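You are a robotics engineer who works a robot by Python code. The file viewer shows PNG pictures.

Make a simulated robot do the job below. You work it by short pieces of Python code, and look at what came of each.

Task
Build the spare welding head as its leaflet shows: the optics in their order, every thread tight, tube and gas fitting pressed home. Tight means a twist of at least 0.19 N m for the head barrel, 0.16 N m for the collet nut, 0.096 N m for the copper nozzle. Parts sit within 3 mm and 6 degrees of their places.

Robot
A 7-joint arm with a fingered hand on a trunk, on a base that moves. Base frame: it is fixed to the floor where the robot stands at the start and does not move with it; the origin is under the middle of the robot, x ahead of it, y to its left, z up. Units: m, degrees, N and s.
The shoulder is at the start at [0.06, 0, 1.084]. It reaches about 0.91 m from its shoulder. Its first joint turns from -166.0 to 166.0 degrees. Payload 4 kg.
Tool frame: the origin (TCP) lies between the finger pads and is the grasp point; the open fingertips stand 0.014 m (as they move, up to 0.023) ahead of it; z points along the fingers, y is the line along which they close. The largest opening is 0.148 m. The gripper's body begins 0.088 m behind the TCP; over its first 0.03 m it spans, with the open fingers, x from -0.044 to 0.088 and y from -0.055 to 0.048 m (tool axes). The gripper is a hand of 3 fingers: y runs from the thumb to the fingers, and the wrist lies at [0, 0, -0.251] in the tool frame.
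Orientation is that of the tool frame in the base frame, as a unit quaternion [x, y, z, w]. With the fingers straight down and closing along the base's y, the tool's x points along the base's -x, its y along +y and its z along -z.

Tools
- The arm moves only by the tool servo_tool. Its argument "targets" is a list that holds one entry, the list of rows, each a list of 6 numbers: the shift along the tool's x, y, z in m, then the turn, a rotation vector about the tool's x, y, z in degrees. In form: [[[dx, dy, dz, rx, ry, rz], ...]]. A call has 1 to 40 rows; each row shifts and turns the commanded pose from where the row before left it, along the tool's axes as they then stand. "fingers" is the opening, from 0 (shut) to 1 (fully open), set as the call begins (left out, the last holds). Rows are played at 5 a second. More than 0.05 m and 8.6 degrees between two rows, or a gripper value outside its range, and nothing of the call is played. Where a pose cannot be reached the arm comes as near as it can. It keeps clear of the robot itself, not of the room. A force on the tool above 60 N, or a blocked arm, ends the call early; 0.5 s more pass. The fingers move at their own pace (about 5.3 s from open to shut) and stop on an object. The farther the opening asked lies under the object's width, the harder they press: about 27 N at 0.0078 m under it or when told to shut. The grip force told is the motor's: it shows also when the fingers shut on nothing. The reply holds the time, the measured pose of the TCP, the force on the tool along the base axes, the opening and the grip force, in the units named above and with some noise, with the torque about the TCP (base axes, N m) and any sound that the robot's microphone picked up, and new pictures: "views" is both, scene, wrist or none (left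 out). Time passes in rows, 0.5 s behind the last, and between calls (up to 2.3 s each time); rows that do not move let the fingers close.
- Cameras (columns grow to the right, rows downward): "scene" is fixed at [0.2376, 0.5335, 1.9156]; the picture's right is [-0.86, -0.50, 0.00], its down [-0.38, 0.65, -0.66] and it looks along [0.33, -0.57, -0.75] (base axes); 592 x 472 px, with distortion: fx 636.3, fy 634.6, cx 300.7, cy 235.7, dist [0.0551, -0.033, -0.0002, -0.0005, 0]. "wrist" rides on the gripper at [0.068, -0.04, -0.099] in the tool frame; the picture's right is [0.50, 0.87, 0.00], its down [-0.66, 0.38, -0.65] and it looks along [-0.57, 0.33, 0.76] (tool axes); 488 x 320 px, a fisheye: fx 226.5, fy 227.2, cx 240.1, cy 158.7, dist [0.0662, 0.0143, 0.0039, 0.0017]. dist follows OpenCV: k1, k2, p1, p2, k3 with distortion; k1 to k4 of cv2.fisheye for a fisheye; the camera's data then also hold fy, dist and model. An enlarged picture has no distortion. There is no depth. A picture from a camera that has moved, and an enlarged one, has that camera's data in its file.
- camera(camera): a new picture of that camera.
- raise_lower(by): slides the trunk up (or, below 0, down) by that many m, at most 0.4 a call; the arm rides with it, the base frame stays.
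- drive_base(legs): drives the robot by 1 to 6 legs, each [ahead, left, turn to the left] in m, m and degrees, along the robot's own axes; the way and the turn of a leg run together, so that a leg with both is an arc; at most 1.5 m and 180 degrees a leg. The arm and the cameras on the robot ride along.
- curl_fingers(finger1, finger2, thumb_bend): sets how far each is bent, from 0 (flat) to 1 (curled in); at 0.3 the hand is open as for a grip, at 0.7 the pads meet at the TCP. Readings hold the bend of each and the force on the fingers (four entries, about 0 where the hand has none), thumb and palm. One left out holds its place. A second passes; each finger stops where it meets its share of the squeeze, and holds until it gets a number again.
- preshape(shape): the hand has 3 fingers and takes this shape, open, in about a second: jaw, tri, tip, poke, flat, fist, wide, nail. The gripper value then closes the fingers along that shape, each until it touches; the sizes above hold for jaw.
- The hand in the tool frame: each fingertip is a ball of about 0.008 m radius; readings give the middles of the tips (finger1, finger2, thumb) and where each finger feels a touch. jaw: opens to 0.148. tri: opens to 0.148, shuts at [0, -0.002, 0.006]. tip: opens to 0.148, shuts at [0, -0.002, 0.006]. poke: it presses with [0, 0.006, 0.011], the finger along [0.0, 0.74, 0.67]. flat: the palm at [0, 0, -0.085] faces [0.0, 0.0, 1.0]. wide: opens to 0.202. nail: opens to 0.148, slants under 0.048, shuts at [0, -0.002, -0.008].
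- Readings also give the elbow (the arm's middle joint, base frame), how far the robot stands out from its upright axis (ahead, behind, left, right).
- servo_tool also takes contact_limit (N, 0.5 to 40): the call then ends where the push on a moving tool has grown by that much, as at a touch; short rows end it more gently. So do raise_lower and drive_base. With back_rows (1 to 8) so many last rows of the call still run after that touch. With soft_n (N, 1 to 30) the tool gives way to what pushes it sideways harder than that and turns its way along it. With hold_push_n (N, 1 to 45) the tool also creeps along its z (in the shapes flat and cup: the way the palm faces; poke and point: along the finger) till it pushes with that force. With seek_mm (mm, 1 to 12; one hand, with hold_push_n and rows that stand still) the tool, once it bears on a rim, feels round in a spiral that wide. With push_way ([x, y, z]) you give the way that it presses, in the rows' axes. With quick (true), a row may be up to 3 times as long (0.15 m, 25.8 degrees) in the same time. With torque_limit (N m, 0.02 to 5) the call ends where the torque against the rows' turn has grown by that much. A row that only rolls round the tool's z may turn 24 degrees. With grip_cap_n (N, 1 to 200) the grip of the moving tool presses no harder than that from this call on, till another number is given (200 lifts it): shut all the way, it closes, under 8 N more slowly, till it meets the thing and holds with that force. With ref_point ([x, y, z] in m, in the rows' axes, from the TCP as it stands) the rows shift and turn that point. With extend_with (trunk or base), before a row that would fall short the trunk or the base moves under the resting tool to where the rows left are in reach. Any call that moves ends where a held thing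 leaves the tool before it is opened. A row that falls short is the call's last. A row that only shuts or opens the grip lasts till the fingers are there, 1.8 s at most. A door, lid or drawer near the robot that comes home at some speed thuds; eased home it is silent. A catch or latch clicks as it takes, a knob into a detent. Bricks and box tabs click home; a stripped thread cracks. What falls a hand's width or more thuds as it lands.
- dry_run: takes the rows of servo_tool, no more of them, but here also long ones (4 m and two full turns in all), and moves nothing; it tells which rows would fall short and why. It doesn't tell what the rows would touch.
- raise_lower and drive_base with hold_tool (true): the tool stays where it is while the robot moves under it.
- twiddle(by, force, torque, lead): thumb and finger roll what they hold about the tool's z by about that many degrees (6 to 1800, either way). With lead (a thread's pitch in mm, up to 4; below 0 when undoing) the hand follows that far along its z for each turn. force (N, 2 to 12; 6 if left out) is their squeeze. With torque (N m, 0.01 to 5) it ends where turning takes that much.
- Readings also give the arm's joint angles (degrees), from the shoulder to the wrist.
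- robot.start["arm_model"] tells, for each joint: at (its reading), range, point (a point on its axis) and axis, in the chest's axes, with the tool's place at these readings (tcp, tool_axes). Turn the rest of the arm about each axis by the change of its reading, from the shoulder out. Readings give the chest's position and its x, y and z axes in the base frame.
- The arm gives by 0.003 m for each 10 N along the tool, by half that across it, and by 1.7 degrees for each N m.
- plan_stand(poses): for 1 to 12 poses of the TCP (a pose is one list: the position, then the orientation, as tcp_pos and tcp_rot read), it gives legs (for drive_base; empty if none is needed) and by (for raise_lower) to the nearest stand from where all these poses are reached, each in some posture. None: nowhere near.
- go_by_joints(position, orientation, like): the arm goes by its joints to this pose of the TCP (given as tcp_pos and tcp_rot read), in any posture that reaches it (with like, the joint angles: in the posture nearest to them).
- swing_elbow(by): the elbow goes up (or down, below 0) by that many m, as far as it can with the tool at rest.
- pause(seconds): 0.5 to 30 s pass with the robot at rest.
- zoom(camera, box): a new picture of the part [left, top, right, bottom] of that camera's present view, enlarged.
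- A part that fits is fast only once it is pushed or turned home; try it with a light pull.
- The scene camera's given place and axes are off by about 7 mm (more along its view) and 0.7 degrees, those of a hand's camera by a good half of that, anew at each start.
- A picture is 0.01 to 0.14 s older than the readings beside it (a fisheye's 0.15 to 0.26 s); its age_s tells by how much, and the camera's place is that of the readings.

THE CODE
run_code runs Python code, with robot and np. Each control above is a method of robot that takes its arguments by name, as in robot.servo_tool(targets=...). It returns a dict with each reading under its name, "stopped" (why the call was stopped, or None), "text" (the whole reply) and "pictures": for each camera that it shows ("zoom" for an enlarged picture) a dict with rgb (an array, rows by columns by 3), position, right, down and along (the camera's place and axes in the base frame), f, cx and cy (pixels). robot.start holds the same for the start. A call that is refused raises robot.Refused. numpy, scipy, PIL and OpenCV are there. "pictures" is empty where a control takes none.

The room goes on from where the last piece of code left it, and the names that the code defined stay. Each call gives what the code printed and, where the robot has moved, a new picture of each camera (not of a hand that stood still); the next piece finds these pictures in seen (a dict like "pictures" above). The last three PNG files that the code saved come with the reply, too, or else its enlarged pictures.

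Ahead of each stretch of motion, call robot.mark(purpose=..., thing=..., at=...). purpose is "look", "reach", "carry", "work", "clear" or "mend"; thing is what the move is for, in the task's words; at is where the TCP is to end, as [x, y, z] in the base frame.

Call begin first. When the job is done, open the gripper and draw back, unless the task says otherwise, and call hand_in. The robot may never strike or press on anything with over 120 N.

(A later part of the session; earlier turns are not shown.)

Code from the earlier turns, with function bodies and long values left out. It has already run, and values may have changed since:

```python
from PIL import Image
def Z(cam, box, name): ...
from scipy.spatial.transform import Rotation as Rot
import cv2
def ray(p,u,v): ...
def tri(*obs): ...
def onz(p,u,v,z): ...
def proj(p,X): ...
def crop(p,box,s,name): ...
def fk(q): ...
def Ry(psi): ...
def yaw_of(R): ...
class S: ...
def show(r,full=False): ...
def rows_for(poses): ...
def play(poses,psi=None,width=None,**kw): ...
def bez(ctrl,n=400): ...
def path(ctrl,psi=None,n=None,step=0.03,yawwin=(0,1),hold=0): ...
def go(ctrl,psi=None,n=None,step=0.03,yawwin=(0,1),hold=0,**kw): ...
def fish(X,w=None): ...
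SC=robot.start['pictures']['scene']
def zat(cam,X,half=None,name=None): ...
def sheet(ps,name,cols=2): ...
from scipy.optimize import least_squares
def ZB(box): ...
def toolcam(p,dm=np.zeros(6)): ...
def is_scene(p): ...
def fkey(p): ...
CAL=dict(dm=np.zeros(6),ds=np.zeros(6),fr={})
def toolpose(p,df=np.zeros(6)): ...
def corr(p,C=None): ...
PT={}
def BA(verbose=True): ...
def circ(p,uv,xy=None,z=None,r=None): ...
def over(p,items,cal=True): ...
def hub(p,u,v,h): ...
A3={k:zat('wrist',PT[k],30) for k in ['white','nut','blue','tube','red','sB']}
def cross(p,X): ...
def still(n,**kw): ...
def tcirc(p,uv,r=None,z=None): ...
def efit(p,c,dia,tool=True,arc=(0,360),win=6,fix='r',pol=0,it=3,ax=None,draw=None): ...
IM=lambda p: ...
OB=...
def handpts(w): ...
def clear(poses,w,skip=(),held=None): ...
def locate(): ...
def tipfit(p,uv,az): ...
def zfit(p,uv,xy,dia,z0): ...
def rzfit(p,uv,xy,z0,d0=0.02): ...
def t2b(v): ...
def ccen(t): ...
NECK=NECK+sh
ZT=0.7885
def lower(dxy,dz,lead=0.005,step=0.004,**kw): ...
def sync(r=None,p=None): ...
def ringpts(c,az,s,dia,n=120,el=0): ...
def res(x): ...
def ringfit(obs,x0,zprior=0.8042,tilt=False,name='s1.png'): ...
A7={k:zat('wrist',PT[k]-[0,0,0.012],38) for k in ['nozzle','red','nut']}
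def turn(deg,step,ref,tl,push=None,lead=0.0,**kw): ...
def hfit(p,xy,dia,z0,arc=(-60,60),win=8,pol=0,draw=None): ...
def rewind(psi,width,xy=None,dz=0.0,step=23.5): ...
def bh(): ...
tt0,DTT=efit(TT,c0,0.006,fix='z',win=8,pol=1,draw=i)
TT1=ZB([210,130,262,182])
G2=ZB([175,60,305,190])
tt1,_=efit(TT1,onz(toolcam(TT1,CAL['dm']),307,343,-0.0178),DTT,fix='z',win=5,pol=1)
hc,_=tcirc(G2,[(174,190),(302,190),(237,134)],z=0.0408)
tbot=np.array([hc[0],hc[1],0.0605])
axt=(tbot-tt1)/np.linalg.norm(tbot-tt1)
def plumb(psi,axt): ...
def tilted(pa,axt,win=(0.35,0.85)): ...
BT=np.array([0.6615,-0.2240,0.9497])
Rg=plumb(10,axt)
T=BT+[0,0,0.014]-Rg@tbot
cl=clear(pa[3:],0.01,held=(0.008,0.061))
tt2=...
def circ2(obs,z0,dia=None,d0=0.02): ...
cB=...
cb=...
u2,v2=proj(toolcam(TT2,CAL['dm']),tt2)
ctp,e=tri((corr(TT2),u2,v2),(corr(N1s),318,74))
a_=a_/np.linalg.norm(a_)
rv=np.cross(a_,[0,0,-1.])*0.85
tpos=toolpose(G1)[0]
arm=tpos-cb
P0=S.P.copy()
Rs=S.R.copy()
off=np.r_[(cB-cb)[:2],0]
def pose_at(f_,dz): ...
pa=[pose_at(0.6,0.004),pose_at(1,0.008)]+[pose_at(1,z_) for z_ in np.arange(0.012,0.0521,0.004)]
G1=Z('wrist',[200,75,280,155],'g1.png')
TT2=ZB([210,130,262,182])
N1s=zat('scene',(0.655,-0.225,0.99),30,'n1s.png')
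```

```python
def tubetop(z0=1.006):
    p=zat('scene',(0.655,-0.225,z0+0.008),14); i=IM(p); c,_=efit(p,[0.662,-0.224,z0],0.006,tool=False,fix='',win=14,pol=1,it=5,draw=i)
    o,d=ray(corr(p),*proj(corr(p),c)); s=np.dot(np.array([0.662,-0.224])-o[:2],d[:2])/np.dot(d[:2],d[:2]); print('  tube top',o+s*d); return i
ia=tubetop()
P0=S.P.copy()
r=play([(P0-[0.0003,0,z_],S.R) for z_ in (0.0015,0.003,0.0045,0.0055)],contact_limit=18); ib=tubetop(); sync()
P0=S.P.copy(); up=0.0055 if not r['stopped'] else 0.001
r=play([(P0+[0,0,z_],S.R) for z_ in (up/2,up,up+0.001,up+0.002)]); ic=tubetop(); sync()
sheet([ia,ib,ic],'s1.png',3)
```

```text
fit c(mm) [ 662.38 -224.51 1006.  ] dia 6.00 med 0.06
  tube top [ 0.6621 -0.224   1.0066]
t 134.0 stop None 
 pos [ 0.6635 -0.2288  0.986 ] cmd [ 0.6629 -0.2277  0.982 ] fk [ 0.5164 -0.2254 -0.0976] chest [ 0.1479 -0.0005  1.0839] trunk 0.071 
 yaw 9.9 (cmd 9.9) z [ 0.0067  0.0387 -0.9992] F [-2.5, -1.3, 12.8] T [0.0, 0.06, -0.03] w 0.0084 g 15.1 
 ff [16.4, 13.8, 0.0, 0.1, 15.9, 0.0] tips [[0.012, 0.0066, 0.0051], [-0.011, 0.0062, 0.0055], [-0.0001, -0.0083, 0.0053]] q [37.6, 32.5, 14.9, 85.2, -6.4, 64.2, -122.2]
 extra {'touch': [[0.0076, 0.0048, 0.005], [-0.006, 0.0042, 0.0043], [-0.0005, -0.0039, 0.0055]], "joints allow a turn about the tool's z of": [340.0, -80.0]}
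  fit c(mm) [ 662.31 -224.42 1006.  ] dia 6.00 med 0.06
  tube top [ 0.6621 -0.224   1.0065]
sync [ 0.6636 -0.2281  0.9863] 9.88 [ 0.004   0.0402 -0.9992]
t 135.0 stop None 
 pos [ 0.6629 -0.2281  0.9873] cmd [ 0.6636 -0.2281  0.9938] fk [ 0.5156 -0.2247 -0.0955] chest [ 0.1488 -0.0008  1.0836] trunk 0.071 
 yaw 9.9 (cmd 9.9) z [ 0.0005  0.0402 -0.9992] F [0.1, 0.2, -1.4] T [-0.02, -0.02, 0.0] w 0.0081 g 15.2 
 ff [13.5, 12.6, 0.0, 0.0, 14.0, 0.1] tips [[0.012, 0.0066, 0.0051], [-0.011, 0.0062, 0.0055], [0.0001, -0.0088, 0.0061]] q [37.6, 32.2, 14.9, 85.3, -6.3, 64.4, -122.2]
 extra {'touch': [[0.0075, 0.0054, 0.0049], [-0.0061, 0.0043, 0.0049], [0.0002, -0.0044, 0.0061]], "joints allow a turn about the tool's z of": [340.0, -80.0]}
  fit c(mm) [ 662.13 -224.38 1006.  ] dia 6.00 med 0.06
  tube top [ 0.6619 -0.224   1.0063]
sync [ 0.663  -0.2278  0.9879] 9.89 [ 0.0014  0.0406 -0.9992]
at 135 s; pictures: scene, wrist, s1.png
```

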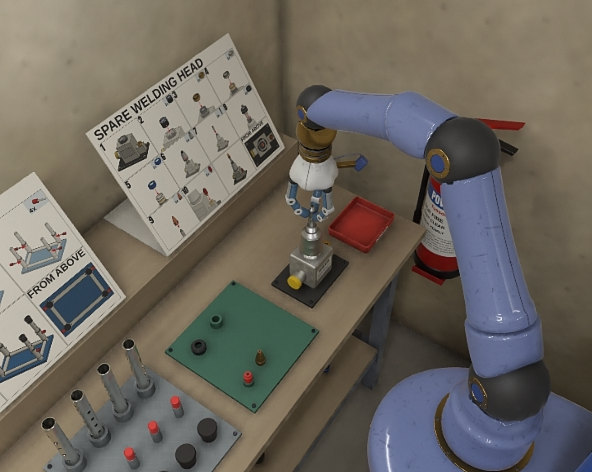

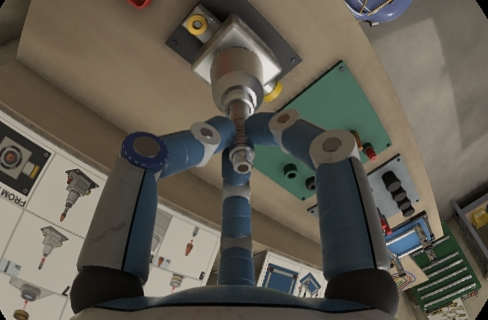

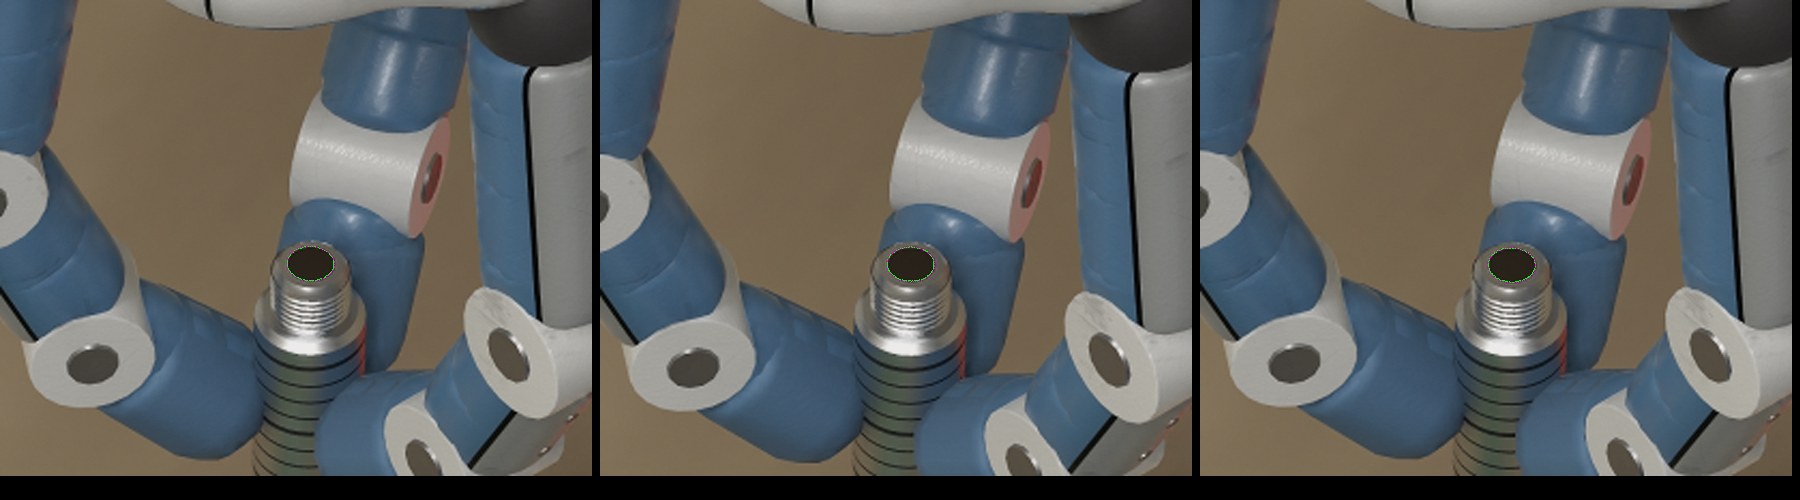

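```python
r=play([(S.P+[0,0,0.0009],S.R)]*3); ia=tubetop()
nutc=PT['nut']; print(nutc)
sheet([over(A7['nut'],[(nutc,[(0.0149,nutc[2]),(0.0245,nutc[2]),(0.0312,nutc[2]-0.004),(0.031,ZT)])]),over(A3['nut'],[(nutc,[(0.0149,nutc[2]),(0.0245,nutc[2]),(0.0312,nutc[2]-0.004),(0.031,ZT)])]),
 over(A7['nozzle'],[(PT['nozzle'],[(0.006,PT['nozzle'][2]),(0.02,0.800),(0.0205,ZT)])]),over(zat('scene',(0.629,0.02,0.82),14),[(PT['nozzle'],[(0.006,PT['nozzle'][2]),(0.02,0.800),(0.0205,ZT)])]),over(zat('scene',(0.751,0.057,0.81),14),[(nutc,[(0.0149,nutc[2]),(0.031,ZT)])]),over(zat('scene',(0.624,0.069,0.82),14),[(PT['red'],[(0.012,PT['red'][2]),(0.0165,PT['red'][2]-0.007),(0.0165,0.8015),(0.023,0.8015),(0.023,ZT)])])],'s1.png',3)
```

```text
t 136.0 stop None 
 pos [ 0.6632 -0.2283  0.9875] cmd [ 0.663  -0.2278  0.9888] fk [ 0.5156 -0.2247 -0.0959] chest [ 0.1489 -0.0008  1.0837] trunk 0.071 
 yaw 9.9 (cmd 9.9) z [ 0.0005  0.0402 -0.9992] F [-0.3, -0.6, -5.5] T [0.01, 0.01, -0.02] w 0.0083 g 15.3 
 ff [12.9, 11.8, 0.0, 0.0, 12.7, 0.0] tips [[0.012, 0.0066, 0.0051], [-0.011, 0.0062, 0.0055], [0.0001, -0.0088, 0.0061]] q [37.6, 32.3, 14.9, 85.2, -6.3, 64.5, -122.2]
 extra {'mean force': [-0.51, -0.21, -5.15], 'touch': [[0.0078, 0.0057, 0.0058], [-0.0056, 0.004, 0.0046], [0.0002, -0.0044, 0.0058]], "joints allow a turn about the tool's z of": [340.0, -80.0]}
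  fit c(mm) [ 662.29 -224.48 1006.  ] dia 6.00 med 0.06
  tube top [ 0.662  -0.224   1.0065]
[0.7595 0.0611 0.8055]
at 136 s; pictures: scene, wrist, s1.png
```

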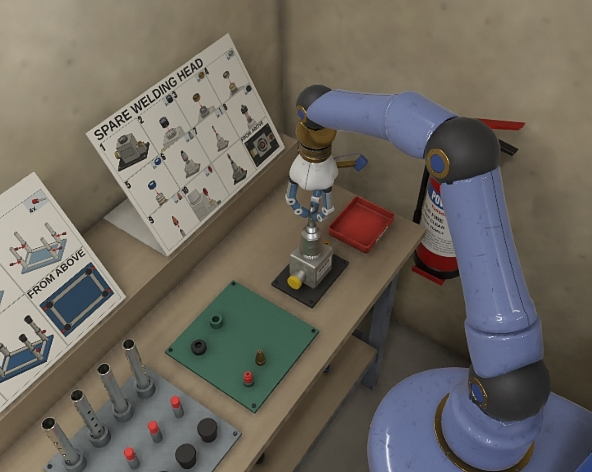

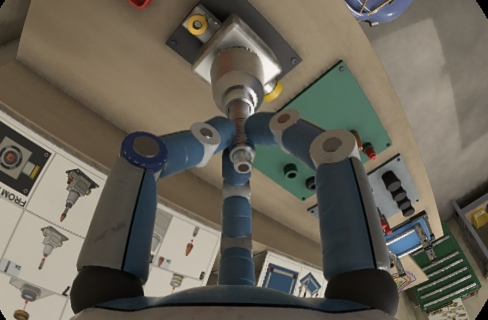

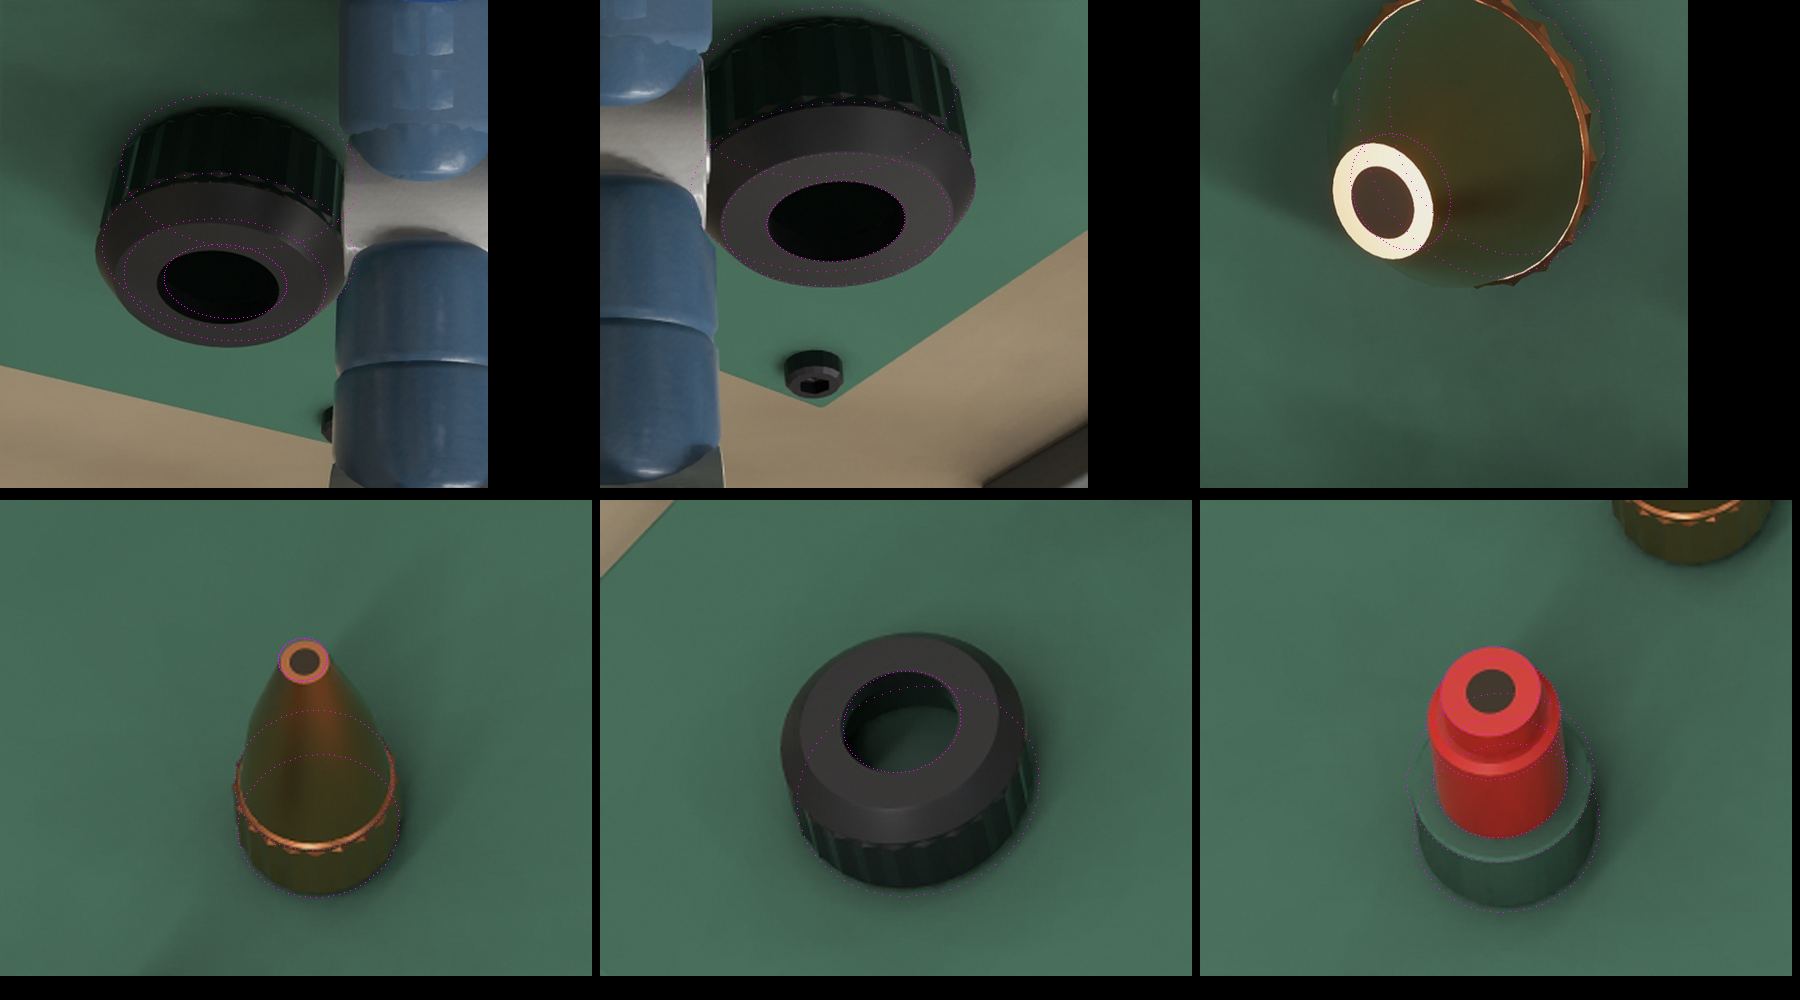

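```python
pz=robot.zoom(camera='scene',box=[100,325,200,425])['pictures']['zoom']; Image.fromarray(pz['rgb']).save('pz.png')
def und(u,v):
    K=np.array([[SC['f'],0,SC['cx']],[0,SC['fy'],SC['cy']],[0,0,1]]); x=cv2.undistortPoints(np.array([[[u,v]]],float),K,SC['dist'])[0,0]; return SC['cx']+SC['f']*x[0],SC['cy']+SC['f']*x[1]
pb=onz(corr(SC),*und(145,386),0.80); print('pipe',pb,'ledge foot',onz(corr(SC),*und(160,300),0.783),onz(corr(SC),*und(298,168),0.783))
OB['pipe']=(pb[0],pb[1],[(0.022,0.82),(0.016,0.93)])
OB['stack']=(NECK[0],NECK[1],[(0.027,0.88),(0.025,0.90),(0.022,0.93),(0.015,0.938),(0.011,0.951),(0.007,1.008)])
robot.mark(purpose='clear',thing='tube',at=[0.662,-0.226,1.035])
r=still(1,width=0.043); sync()
pa=path([S.P+[0,0.002,0.07],S.P+[0.01,0.03,0.10],[nutc[0],nutc[1]-0.02,1.0],[nutc[0],nutc[1],0.92],[nutc[0],nutc[1],0.812]],psi=42,step=0.045,hold=1)
cl=clear(pa,0.043); print(len(pa),cl)
if min(cl.values())>3:
    robot.mark(purpose='reach',thing='collet nut',at=[float(nutc[0]),float(nutc[1]),0.802])
    r=play(pa,psi=42)
    G1=Z('wrist',[195,85,285,175],'g1.png'); print(toolpose(G1)[0])
    i=IM(G1); cn,_=efit(G1,[0,0,0.006],0.0149,draw=i,win=20,it=5,pol=1); i.save('g1.png')
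```

```text
pipe [0.7962 0.1837 0.8   ] ledge foot [0.9086 0.0027 0.783 ] [ 0.8628 -0.5081  0.783 ]
t 138.3 stop None 
 pos [ 0.6633 -0.2284  0.9871] cmd [ 0.663  -0.2278  0.9888] fk [ 0.516  -0.225  -0.0962] chest [ 0.1487 -0.0007  1.0837] trunk 0.071 
 yaw 10.0 (cmd 9.9) z [ 0.0003  0.0422 -0.9991] F [-0.3, 0.3, 0.5] T [-0.01, 0.0, 0.01] w 0.0428 g 0.0 
 ff [0.0, 0.0, 0.1, 0.0, 0.1, 0.0] tips [[0.0255, 0.015, 0.006], [-0.0249, 0.0148, 0.0051], [-0.0002, -0.0298, 0.0067]] q [37.6, 32.4, 14.9, 85.1, -6.3, 64.5, -122.3]
 extra {'mean force': [-0.14, -0.14, 0.32], "joints allow a turn about the tool's z of": [340.0, -80.0]}
sync [ 0.6635 -0.2281  0.9875] 9.96 [ 0.0009  0.0419 -0.9991]
17 {'tube': np.float64(20.0), 'nut': np.float64(4.0), 'stack': np.float64(10.8)}
t 141.8 stop None 
 pos [0.7582 0.062  0.8135] cmd [0.7595 0.0611 0.812 ] fk [ 0.6104  0.0641 -0.2706] chest [ 0.1488 -0.0005  1.0837] trunk 0.071 
 yaw 42.2 (cmd 42.0) z [-0.0059  0.0042 -1.    ] F [-0.3, 0.0, 0.1] T [-0.01, 0.03, -0.03] w 0.0428 g 0.0 
 ff [0.0, 0.0, 0.0, 0.0, 0.0, 0.1] tips [[0.0255, 0.015, 0.006], [-0.0249, 0.0148, 0.0051], [-0.0002, -0.0298, 0.0067]] q [6.1, 55.3, 20.5, 79.0, -21.8, 49.9, -112.0]
 extra {"joints allow a turn about the tool's z of": [330.0, -80.0]}
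g1.png (488, 488, 3) {'position': array([ 0.7361, -0.0147,  0.913 ]), 'right': array([-0.9522,  0.3051,  0.0075]), 'down': array([0.235 , 0.7177, 0.6555]), 'along': array([ 0.1947,  0.626 , -0.7552]), 'f': 1181.6, 'cx': 244.4, 'cy': 400.3, 'age_s': 0.178}
[0.7595 0.0609 0.8139]
  fit c(mm) [ 15.86  -8.77 -19.01] dia 14.90 med 0.15
at 142 s; pictures: scene, wrist, pz.png, g1.png
```

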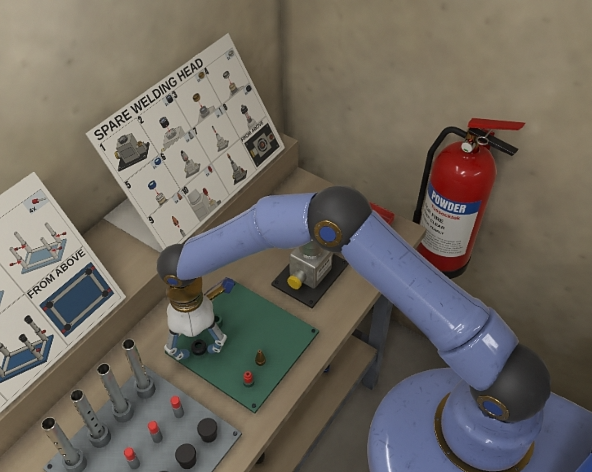

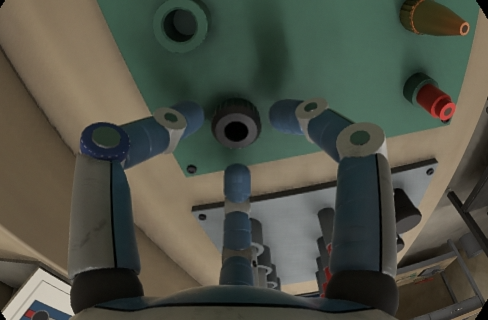

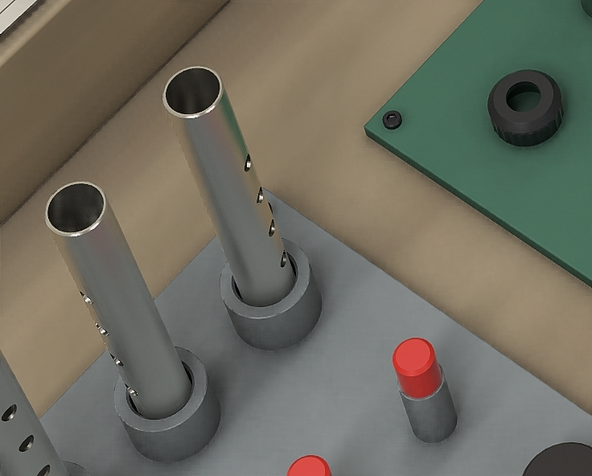

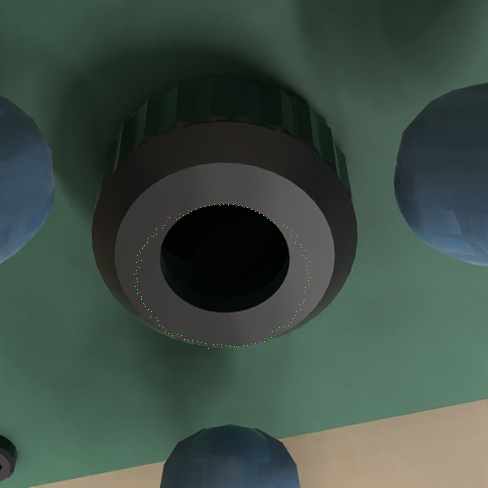

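```python
c0,_=tcirc(G1,[(160,256),(290,256),(225,204),(225,312)],r=0.00745); cn,_=efit(G1,c0[:3],0.0149,win=3,pol=1)
print('cyl top',rzfit(G1,[(92,235),(357,235),(225,122)],cn,0.012,0.031),'bottom',zfit(G1,[(226,75)],cn,0.031,0.024))
dz=0.8135-0.8028
T=S.P+t2b([cn[0]*0.7,cn[1]*0.7,0])+[0,0,-dz]; pa=path([[T[0],T[1],S.P[2]-0.003],T],n=4)
r=play(pa)
if r['contact_force'][2]<6:
    r=still(5,width=0,grip_cap_n=5,hold_push_n=4); print(ccen(r['fingertips']))
G2=Z('wrist',[195,85,285,175],'g2.png')
```

```text
fit c(mm) [ 0.15  0.   10.73] dia 14.90 med 0.00
cyl top [14.4021 31.2031] bottom 26.21
t 143.0 stop None 
 pos [0.7586 0.0618 0.804 ] cmd [0.7594 0.061  0.8013] fk [ 0.61    0.0645 -0.28  ] chest [ 0.1487 -0.0006  1.0837] trunk 0.071 
 yaw 42.1 (cmd 42.0) z [-0.0052  0.0023 -1.    ] F [-1.4, 0.4, 0.8] T [-0.03, 0.0, 0.01] w 0.0428 g 0.1 
 ff [0.5, 0.0, 0.0, 0.1, 0.4, 0.0] tips [[0.0255, 0.015, 0.006], [-0.0249, 0.0148, 0.0051], [-0.0002, -0.0298, 0.0067]] q [5.9, 56.2, 20.2, 79.1, -22.1, 48.8, -111.7]
 extra {'touch': [[0.0259, 0.0133, 0.0147], None, [-0.0011, -0.032, 0.0149]], "joints allow a turn about the tool's z of": [330.0, -80.0]}
t 145.0 stop None 
 pos [0.7588 0.062  0.8035] cmd [0.7594 0.061  0.8013] fk [ 0.6098  0.0652 -0.2815] chest [ 0.1483 -0.0006  1.0838] trunk 0.071 
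 yaw 42.1 (cmd 42.0) z [-0.0052  0.0023 -1.    ] F [0.2, 0.1, 5.5] T [-0.06, 0.02, -0.03] w 0.0274 g 5.4 
 ff [7.8, 4.4, 0.0, 0.0, 6.2, 0.0] tips [[0.0174, 0.0109, 0.0061], [-0.0184, 0.0111, 0.0052], [-0.0005, -0.0214, 0.0067]] q [5.8, 56.4, 20.2, 79.0, -22.2, 48.8, -111.6]
 extra {'mean force': [-0.19, -0.72, 3.13], 'touch': [[0.0147, 0.0082, 0.0098], [-0.0143, 0.0081, 0.0067], [0.0002, -0.0179, 0.0095]], "joints allow a turn about the tool's z of": [330.0, -80.0]}
[-0.56 -0.26 21.14]
g2.png (488, 488, 3) {'position': array([ 0.7359, -0.0142,  0.9025]), 'right': array([-0.9513,  0.3083,  0.0043]), 'down': array([0.2356, 0.7181, 0.6549]), 'along': array([ 0.1988,  0.6239, -0.7558]), 'f': 1181.6, 'cx': 244.4, 'cy': 400.3, 'age_s': 0.166}
at 145 s; pictures: scene, wrist, g2.png
```

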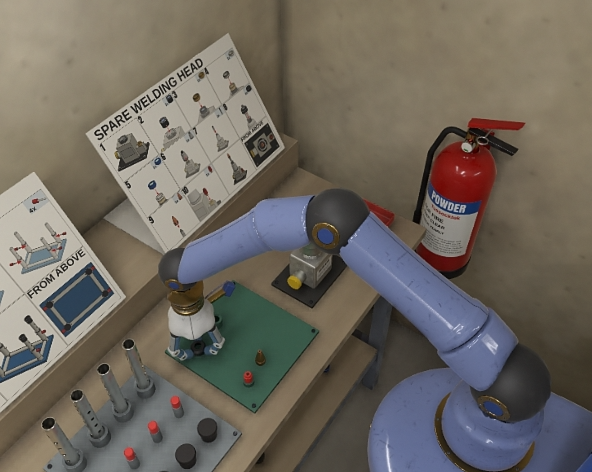

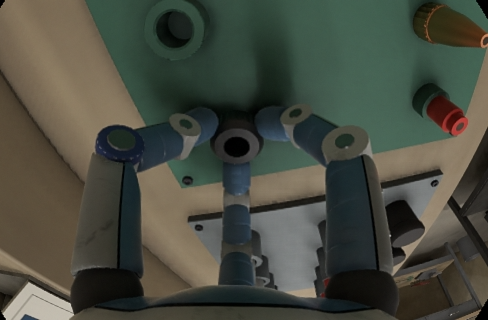

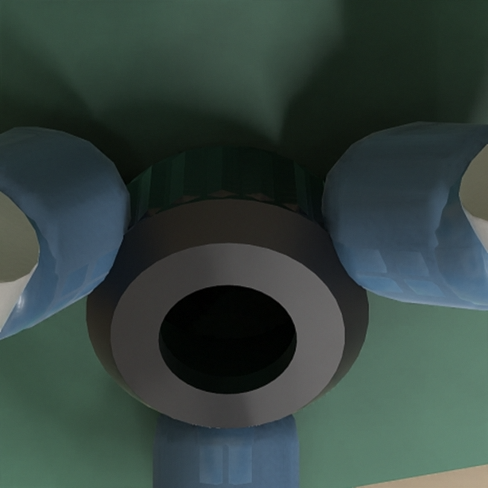

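```python
c0,_=tcirc(G2,[(158,338),(297,338),(228,285),(228,394)],r=0.00745); ch,_=efit(G2,c0[:3],0.0149,win=3,pol=1)
sync(); del OB['nut']
TUBE=np.array([0.662,-0.224,1.0065])
robot.mark(purpose='carry',thing='collet nut',at=[0.662,-0.224,0.958])
r=play([(S.P+[0,0,z_],S.R) for z_ in (0.003,0.007,0.011)])
G3=ZB([195,85,285,175]); ch2,_=efit(G3,ch,0.0149,win=8,pol=1,it=4)
if np.linalg.norm(ch2-ch)<0.001 and not r['stopped']:
    ch=ch2; tx=TUBE[:2]-(Ry(42)@np.array([ch[0],ch[1],0]))[:2]
    pa=path([S.P+[0,0,0.10],[0.73,-0.03,1.05],[tx[0],tx[1],1.09],[tx[0],tx[1],1.033]],psi=42,step=0.035,hold=1)
    cl=clear(pa,0.028,held=(0.0155,0.015)); print(len(pa),cl)
    if min(cl.values())>4:
        r=play(pa,psi=42)
        N1=Z('wrist',[195,80,285,170],'n1.png'); N1s=zat('scene',(0.655,-0.225,1.02),26,'n1s.png'); print(toolpose(N1)[0])
        ch,_=efit(N1,ch,0.0149,win=8,pol=1,it=4)
```

```text
fit c(mm) [-1.45  1.39 -1.91] dia 14.90 med 0.03
sync [0.7592 0.0617 0.8031] 42.11 [-0.0048  0.0024 -1.    ]
t 145.9 stop None 
 pos [0.7596 0.0628 0.8111] cmd [0.7592 0.0617 0.8141] fk [ 0.6097  0.0644 -0.2724] chest [ 0.1487 -0.0006  1.0837] trunk 0.071 
 yaw 42.2 (cmd 42.1) z [-0.0059  0.0042 -1.    ] F [-0.2, 0.2, -0.9] T [0.01, 0.01, 0.03] w 0.0273 g 4.9 
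 ff [4.3, 3.8, 0.0, 0.0, 4.1, 0.0] tips [[0.0181, 0.0115, 0.0062], [-0.0182, 0.011, 0.0065], [-0.0005, -0.0214, 0.0067]] q [6.1, 55.4, 20.5, 79.2, -21.9, 49.6, -111.8]
 extra {'touch': [[0.0131, 0.0081, 0.006], [-0.0126, 0.007, 0.0056], [-0.0002, -0.0146, 0.0065]], "joints allow a turn about the tool's z of": [330.0, -80.0]}
  fit c(mm) [-1.23  1.35 -2.14] dia 14.90 med 0.03
20 {'tube': np.float64(23.8), 'stack': np.float64(11.9)}
t 150.2 stop None 
 pos [ 0.6603 -0.2259  1.0329] cmd [ 0.662  -0.2258  1.033 ] fk [ 0.5134 -0.2231 -0.0507] chest [ 0.1487 -0.0007  1.0837] trunk 0.071 
 yaw 42.2 (cmd 42.0) z [-0.0004 -0.0045 -1.    ] F [0.7, -0.1, -0.3] T [0.0, 0.0, -0.01] w 0.0271 g 5.0 
 ff [4.5, 4.0, 0.1, 0.0, 4.5, 0.0] tips [[0.0186, 0.0105, 0.0054], [-0.0177, 0.0106, 0.0058], [-0.0005, -0.0214, 0.0067]] q [42.1, 29.4, 23.2, 83.0, -12.1, 69.9, -149.9]
 extra {'touch': [[0.0138, 0.0072, 0.0056], [-0.0124, 0.0067, 0.0048], [0.0004, -0.0158, 0.0059]], "joints allow a turn about the tool's z of": [360.0, -50.0]}
n1.png (488, 488, 3) {'position': array([ 0.6361, -0.3006,  1.1329]), 'right': array([-0.9519,  0.3063, -0.0009]), 'down': array([0.2319, 0.7228, 0.651 ]), 'along': array([ 0.2001,  0.6195, -0.7592]), 'f': 1175.6, 'cx': 244.4, 'cy': 427.0, 'age_s': 0.181}
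[ 0.6602 -0.2259  1.0333]
  fit c(mm) [ 0.84  0.13 -4.64] dia 14.90 med 0.06
at 150 s; pictures: scene, wrist, n1.png, n1s.png
```

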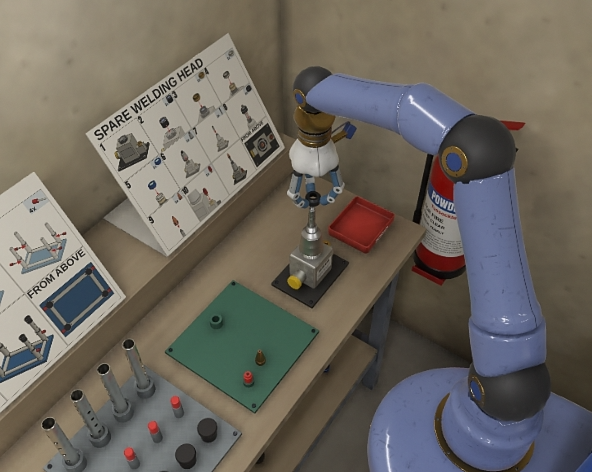

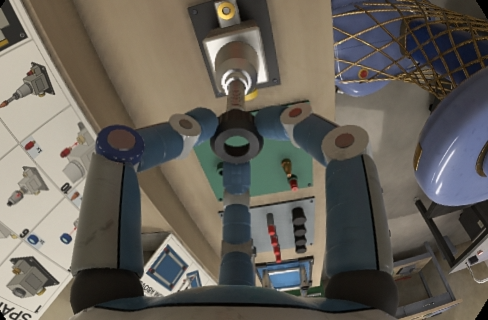

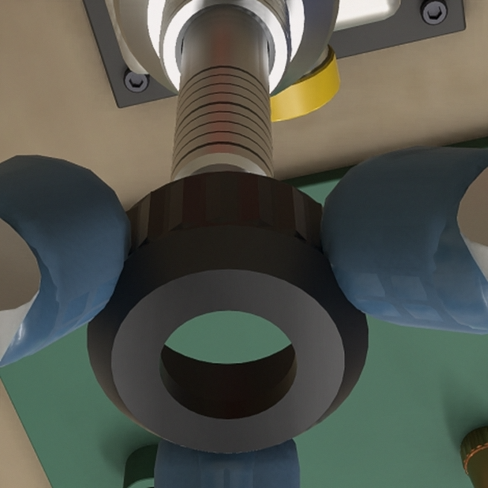

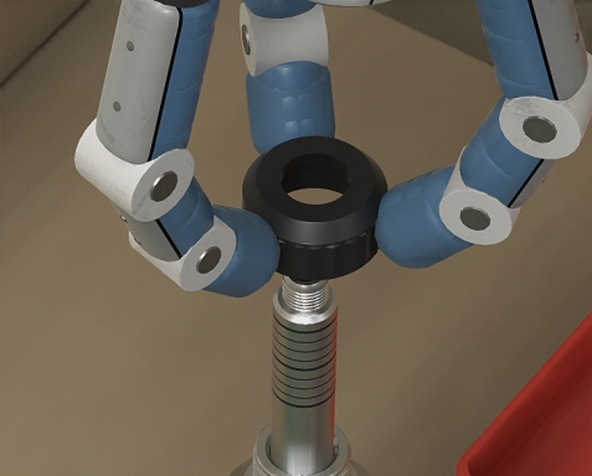

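```python
cN=circ2([(N1,[(161,364),(297,364),(229,310),(229,419)]),(N1s,[(279,179),(349,179),(314,153),(314,205)])],1.035,d0=0.015)
c1=circ2([(N1,[(224,66),(195,75),(253,75),(178,100),(270,100)]),(N1s,[(303,408),(281,401),(325,401),(272,385),(335,385)])],0.973,dia=0.014)
c2=circ2([(N1,[(223,146),(192,156),(254,156),(174,176),(273,176)]),(N1s,[(305,332),(282,325),(328,325),(272,308),(338,308)])],0.993,dia=0.014)
N2=ZB([205,55,265,115]); i=IM(N2); cBt,_=efit(N2,np.r_[c1[:2],0.9495],0.0206,tool=False,fix='z',arc=[(40,130),(-130,-40)],win=12,pol=-1,draw=i,it=4)
print(cN-c2,cN-c1,cN-cBt)
sheet([over(N1,[(cN,[(0.0149,cN[2]),(0.031,cN[2]-0.016)]),(c1,[(0.014,c1[2])]),(c2,[(0.014,c2[2])])]),over(N1s,[(cN,[(0.0149,cN[2]),(0.031,cN[2]-0.016)]),(c1,[(0.014,c1[2])]),(c2,[(0.014,c2[2])])]),i],'s1.png',3)
```

```text
c2 [ 660.23 -224.31 1035.71   15.01] rms 0.20
  c2 [ 661.54 -223.65  970.72   20.  ] rms 0.16
  c2 [ 661.43 -223.38  995.62   20.  ] rms 0.14
  fit c(mm) [ 661.45 -223.67  949.5 ] dia 20.54 med 0.00
[-0.0012 -0.0009  0.0401] [-0.0013 -0.0007  0.065 ] [-0.0012 -0.0006  0.0862]
at 150 s; pictures: s1.png
```

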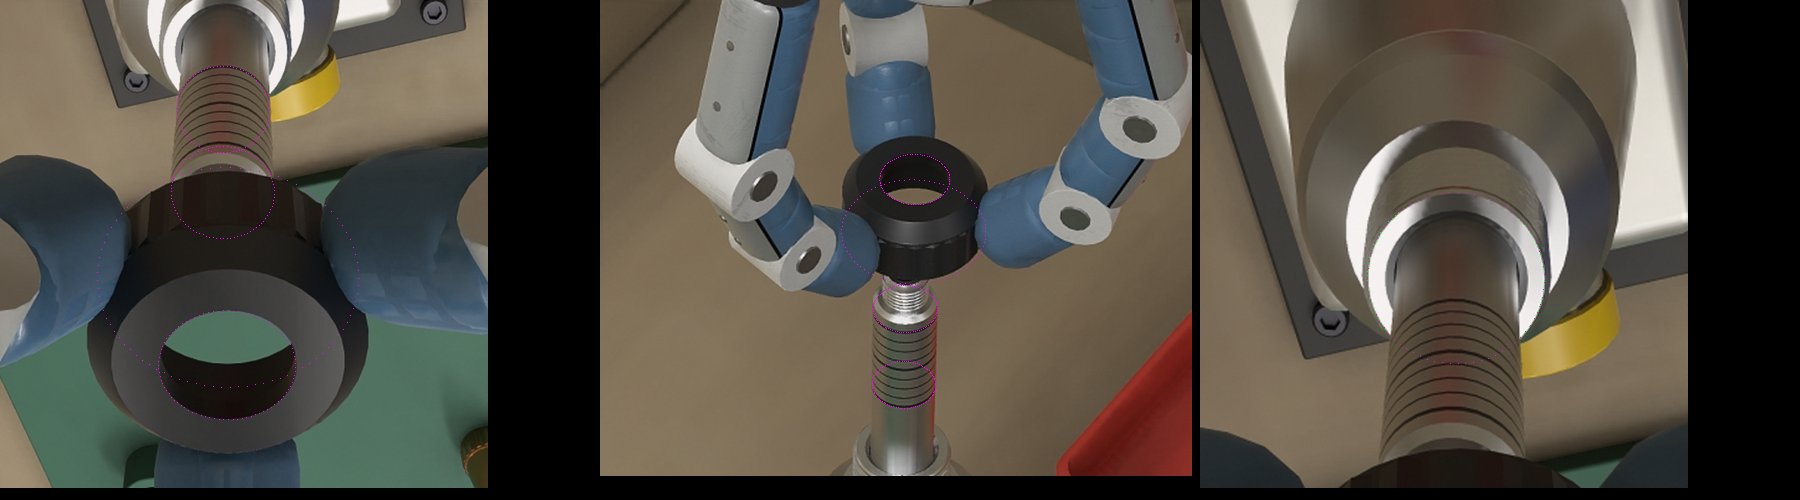

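```python
dxy=S.R.T@np.array([0.0013,0.0009,0])
r=lower(dxy,0.081,lead=0.008,step=0.005,contact_limit=3.5); sync(); print(ccen(r['fingertips']))
N1=Z('wrist',[175,80,305,210],'n1.png'); N1s=zat('scene',(0.655,-0.225,0.975),26,'n1s.png')
```

```text
t 154.4 stop stopped in row 17: the force on the tool changed by as much as was asked; the commanded pose now lies on the row's line, as far along as the tool got 
 pos [ 0.6621 -0.2236  0.9538] cmd [ 0.6633 -0.2249  0.952 ] fk [ 0.5151 -0.2218 -0.1303] chest [ 0.1485 -0.0007  1.0837] trunk 0.071 
 yaw 42.2 (cmd 42.0) z [-0.0004 -0.0045 -1.    ] F [-1.2, -0.7, 2.3] T [0.02, 0.01, -0.04] w 0.0275 g 5.1 
 ff [5.2, 4.7, 0.1, 0.0, 4.5, 0.1] tips [[0.0173, 0.0111, 0.0059], [-0.0184, 0.0096, 0.0054], [0.0, -0.021, 0.0052]] q [41.2, 34.5, 21.8, 89.6, -14.5, 58.6, -147.7]
 extra {'touch': [[0.0133, 0.0082, 0.0061], [-0.0119, 0.0069, 0.0045], [-0.0003, -0.0146, 0.0052]], "joints allow a turn about the tool's z of": [360.0, -50.0], 'stopped in row 17': "the force on the tool changed by as much as was asked; the commanded pose now lies on the row's line, as far along as the tool got"}
sync [ 0.6626 -0.224   0.9539] 42.18 [-0.0003 -0.0042 -1.    ]
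[-0.11 -0.23 20.77]
n1.png (488, 488, 3) {'position': array([ 0.6389, -0.2988,  1.054 ]), 'right': array([-0.9522,  0.3057, -0.001 ]), 'down': array([0.2314, 0.7229, 0.651 ]), 'along': array([ 0.1997,  0.6196, -0.7592]), 'f': 805.0, 'cx': 244.2, 'cy': 297.0, 'age_s': 0.16}
at 154 s; pictures: scene, wrist, n1.png, n1s.png
```

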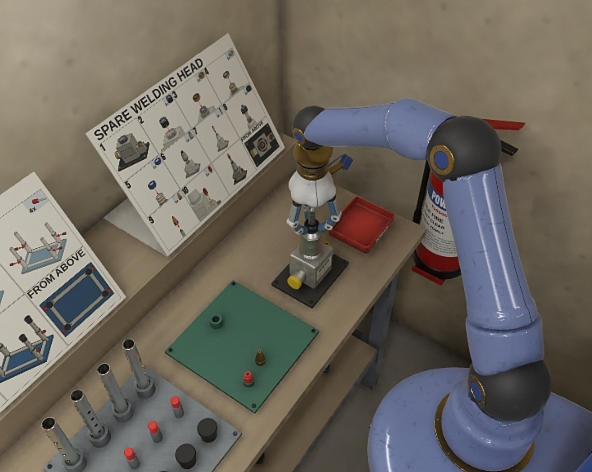

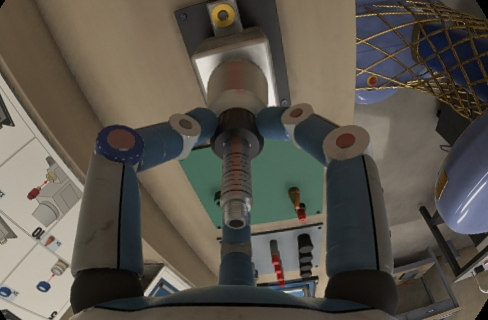

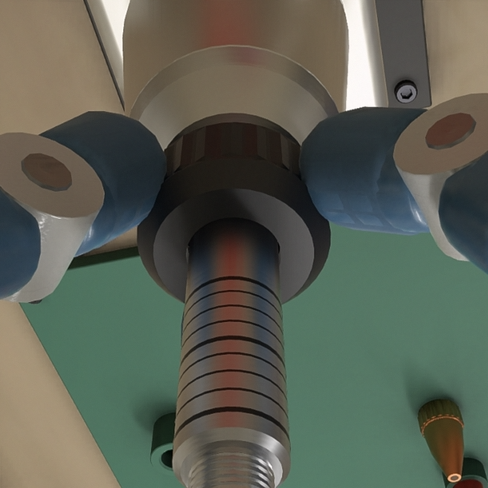

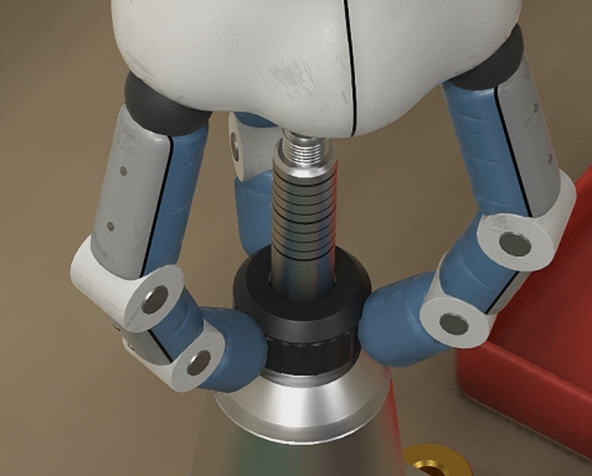

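```python
def nh():
    Sx=zat('scene',(0.655,-0.225,0.965),18); i=IM(Sx); h=hfit(Sx,TUBE,0.0245,0.9555,arc=(-40,40),draw=i,pol=-1,win=4); i.save('s1.png'); print('NUT TOP',h); return h
nh()
robot.mark(purpose='work',thing='collet nut: screw it on',at=[0.662,-0.2243,0.951])
cc=ccen(r['fingertips'])[:2]/1e3
for k in range(2):
    r=turn(340,20,cc,0.10,push=3)
    if r['stopped'] or np.hypot(*r['contact_force'][:2])>7 or abs(r['wrist_torque'][2])>0.1: break
    r=rewind(42,0.040,dz=0.9525-0.0012*(k+1)-S.P[2]); nh()
    r=still(1,width=0,grip_cap_n=7); cc=ccen(r['fingertips'])[:2]/1e3; print('cc',cc)
```

```text
NUT TOP 0.9563
sync [ 0.6628 -0.2243  0.9519] -298.24 [ 0.0049  0.0016 -1.    ]
t 158.3 stop None 
 pos [ 0.6625 -0.2254  0.9522] cmd [ 0.6628 -0.2243  0.9519] fk [ 0.5154 -0.2212 -0.1315] chest [ 0.1484 -0.0006  1.0837] trunk 0.071 
 yaw 61.7 (cmd -298.2) z [ 0.0045  0.0003 -1.    ] F [-0.9, -0.2, 3.1] T [0.01, -0.02, 0.06] w 0.0287 g 4.9 
 ff [4.9, 4.3, 0.0, 0.0, 4.7, 0.1] tips [[0.019, 0.0099, 0.0044], [-0.0164, 0.0105, 0.0054], [0.0, -0.0203, 0.0054]] q [-8.1, 43.5, -52.0, 89.8, 37.1, 65.0, 155.5]
 extra {'touch': [[0.0133, 0.0072, 0.0049], [-0.0135, 0.0079, 0.0047], [0.001, -0.0134, 0.0053]], "joints allow a turn about the tool's z of": [30.0, -360.0]}
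 turned 340.4 cc [ 1.13  0.07 20.4 ]
sync [ 0.6616 -0.2237  0.9501] 42.17 [-0.0065 -0.0067 -1.    ]
t 163.0 stop None 
 pos [ 0.6616 -0.223   0.9491] cmd [ 0.6616 -0.2237  0.9501] fk [ 0.5143 -0.2222 -0.1336] chest [ 0.1486 -0.0005  1.0837] trunk 0.071 
 yaw 42.2 (cmd 42.2) z [-0.006  -0.0066 -1.    ] F [0.1, 0.5, 0.5] T [0.01, -0.03, 0.01] w 0.0418 g 0.0 
 ff [0.0, 0.0, 0.0, 0.0, 0.0, 0.0] tips [[0.0241, 0.0141, 0.0059], [-0.0245, 0.014, 0.0052], [0.0002, -0.028, 0.0048]] q [42.8, 35.3, 24.3, 89.6, -16.7, 58.9, -146.1]
 extra {"joints allow a turn about the tool's z of": [360.0, -50.0]}
NUT TOP 0.95535
t 164.3 stop None 
 pos [ 0.6615 -0.223   0.949 ] cmd [ 0.6616 -0.2237  0.9501] fk [ 0.5148 -0.2219 -0.1337] chest [ 0.1487 -0.0006  1.0837] trunk 0.071 
 yaw 41.8 (cmd 42.2) z [-0.0053 -0.0085 -0.9999] F [-0.1, 1.1, 0.7] T [0.0, -0.01, -0.02] w 0.0256 g 4.5 
 ff [4.1, 4.0, 0.0, 0.0, 4.2, 0.0] tips [[0.0191, 0.0105, 0.0057], [-0.0178, 0.0092, 0.0066], [0.0001, -0.0215, 0.0054]] q [42.7, 35.3, 24.2, 89.6, -16.6, 58.8, -145.8]
 extra {'mean force': [-0.11, -0.05, 0.35], 'touch': [[0.0143, 0.0076, 0.0065], [-0.0116, 0.0093, 0.0058], [-0.0016, -0.0153, 0.0062]], "joints allow a turn about the tool's z of": [360.0, -50.0]}
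cc [ 0.001  -0.0004]
sync [ 0.6621 -0.2246  0.9473] -298.07 [-0.0016 -0.003  -1.    ]
t 168.2 stop None 
 pos [ 0.6623 -0.2231  0.9472] cmd [ 0.6621 -0.2246  0.9473] fk [ 0.5139 -0.2222 -0.1364] chest [ 0.1482 -0.0006  1.0838] trunk 0.071 
 yaw 62.0 (cmd -298.1) z [-0.0007 -0.0027 -1.    ] F [-1.3, -0.4, 3.7] T [0.02, 0.0, 0.05] w 0.0268 g 6.9 
 ff [6.6, 6.2, 0.1, 0.0, 6.1, 0.0] tips [[0.0178, 0.0116, 0.0058], [-0.0178, 0.0092, 0.0066], [-0.0003, -0.0215, 0.005]] q [-7.4, 43.4, -50.6, 90.0, 35.9, 64.1, 156.2]
 extra {'touch': [[0.0123, 0.007, 0.0054], [-0.0141, 0.0066, 0.0058], [-0.0006, -0.0157, 0.0046]], "joints allow a turn about the tool's z of": [30.0, -360.0]}
 turned 340.2 cc [ 0.74 -0.57 20.96]
sync [ 0.6616 -0.2247  0.9496] 42.48 [-0.0027 -0.0004 -1.    ]
t 172.9 stop None 
 pos [ 0.6626 -0.2238  0.9493] cmd [ 0.6616 -0.2247  0.9496] fk [ 0.5136 -0.2222 -0.1346] chest [ 0.1486 -0.0007  1.0837] trunk 0.071 
 yaw 42.5 (cmd 42.5) z [-0.0026  0.0011 -1.    ] F [0.0, 0.1, 0.2] T [0.01, -0.02, 0.01] w 0.0389 g 0.1 
 ff [0.0, 0.0, 0.0, 0.1, 0.1, 0.1] tips [[0.0233, 0.0133, 0.0058], [-0.0243, 0.0138, 0.0063], [0.0, -0.0276, 0.0064]] q [44.0, 35.5, 25.7, 89.9, -17.3, 58.7, -146.1]
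 extra {"joints allow a turn about the tool's z of": [360.0, -50.0]}
NUT TOP 0.95435
t 174.1 stop None 
 pos [ 0.6625 -0.2238  0.949 ] cmd [ 0.6616 -0.2247  0.9496] fk [ 0.5137 -0.2218 -0.1348] chest [ 0.1486 -0.0007  1.0837] trunk 0.071 
 yaw 42.2 (cmd 42.5) z [-0.0037 -0.0014 -1.    ] F [-1.0, 0.1, -0.3] T [-0.01, -0.01, 0.0] w 0.0262 g 4.7 
 ff [5.6, 4.1, 0.0, 0.0, 5.5, 0.1] tips [[0.0185, 0.0112, 0.0057], [-0.0181, 0.0101, 0.0063], [0.0002, -0.0222, 0.0054]] q [43.9, 35.5, 25.6, 89.9, -17.2, 58.7, -145.9]
 extra {'mean force': [0.03, -0.28, 0.04], 'touch': [[0.0143, 0.0067, 0.0065], [-0.0133, 0.0068, 0.0057], [-0.0002, -0.0161, 0.0065]], "joints allow a turn about the tool's z of": [360.0, -50.0]}
cc [ 0.0005 -0.0007]
at 174 s; pictures: scene, wrist, s1.png
```

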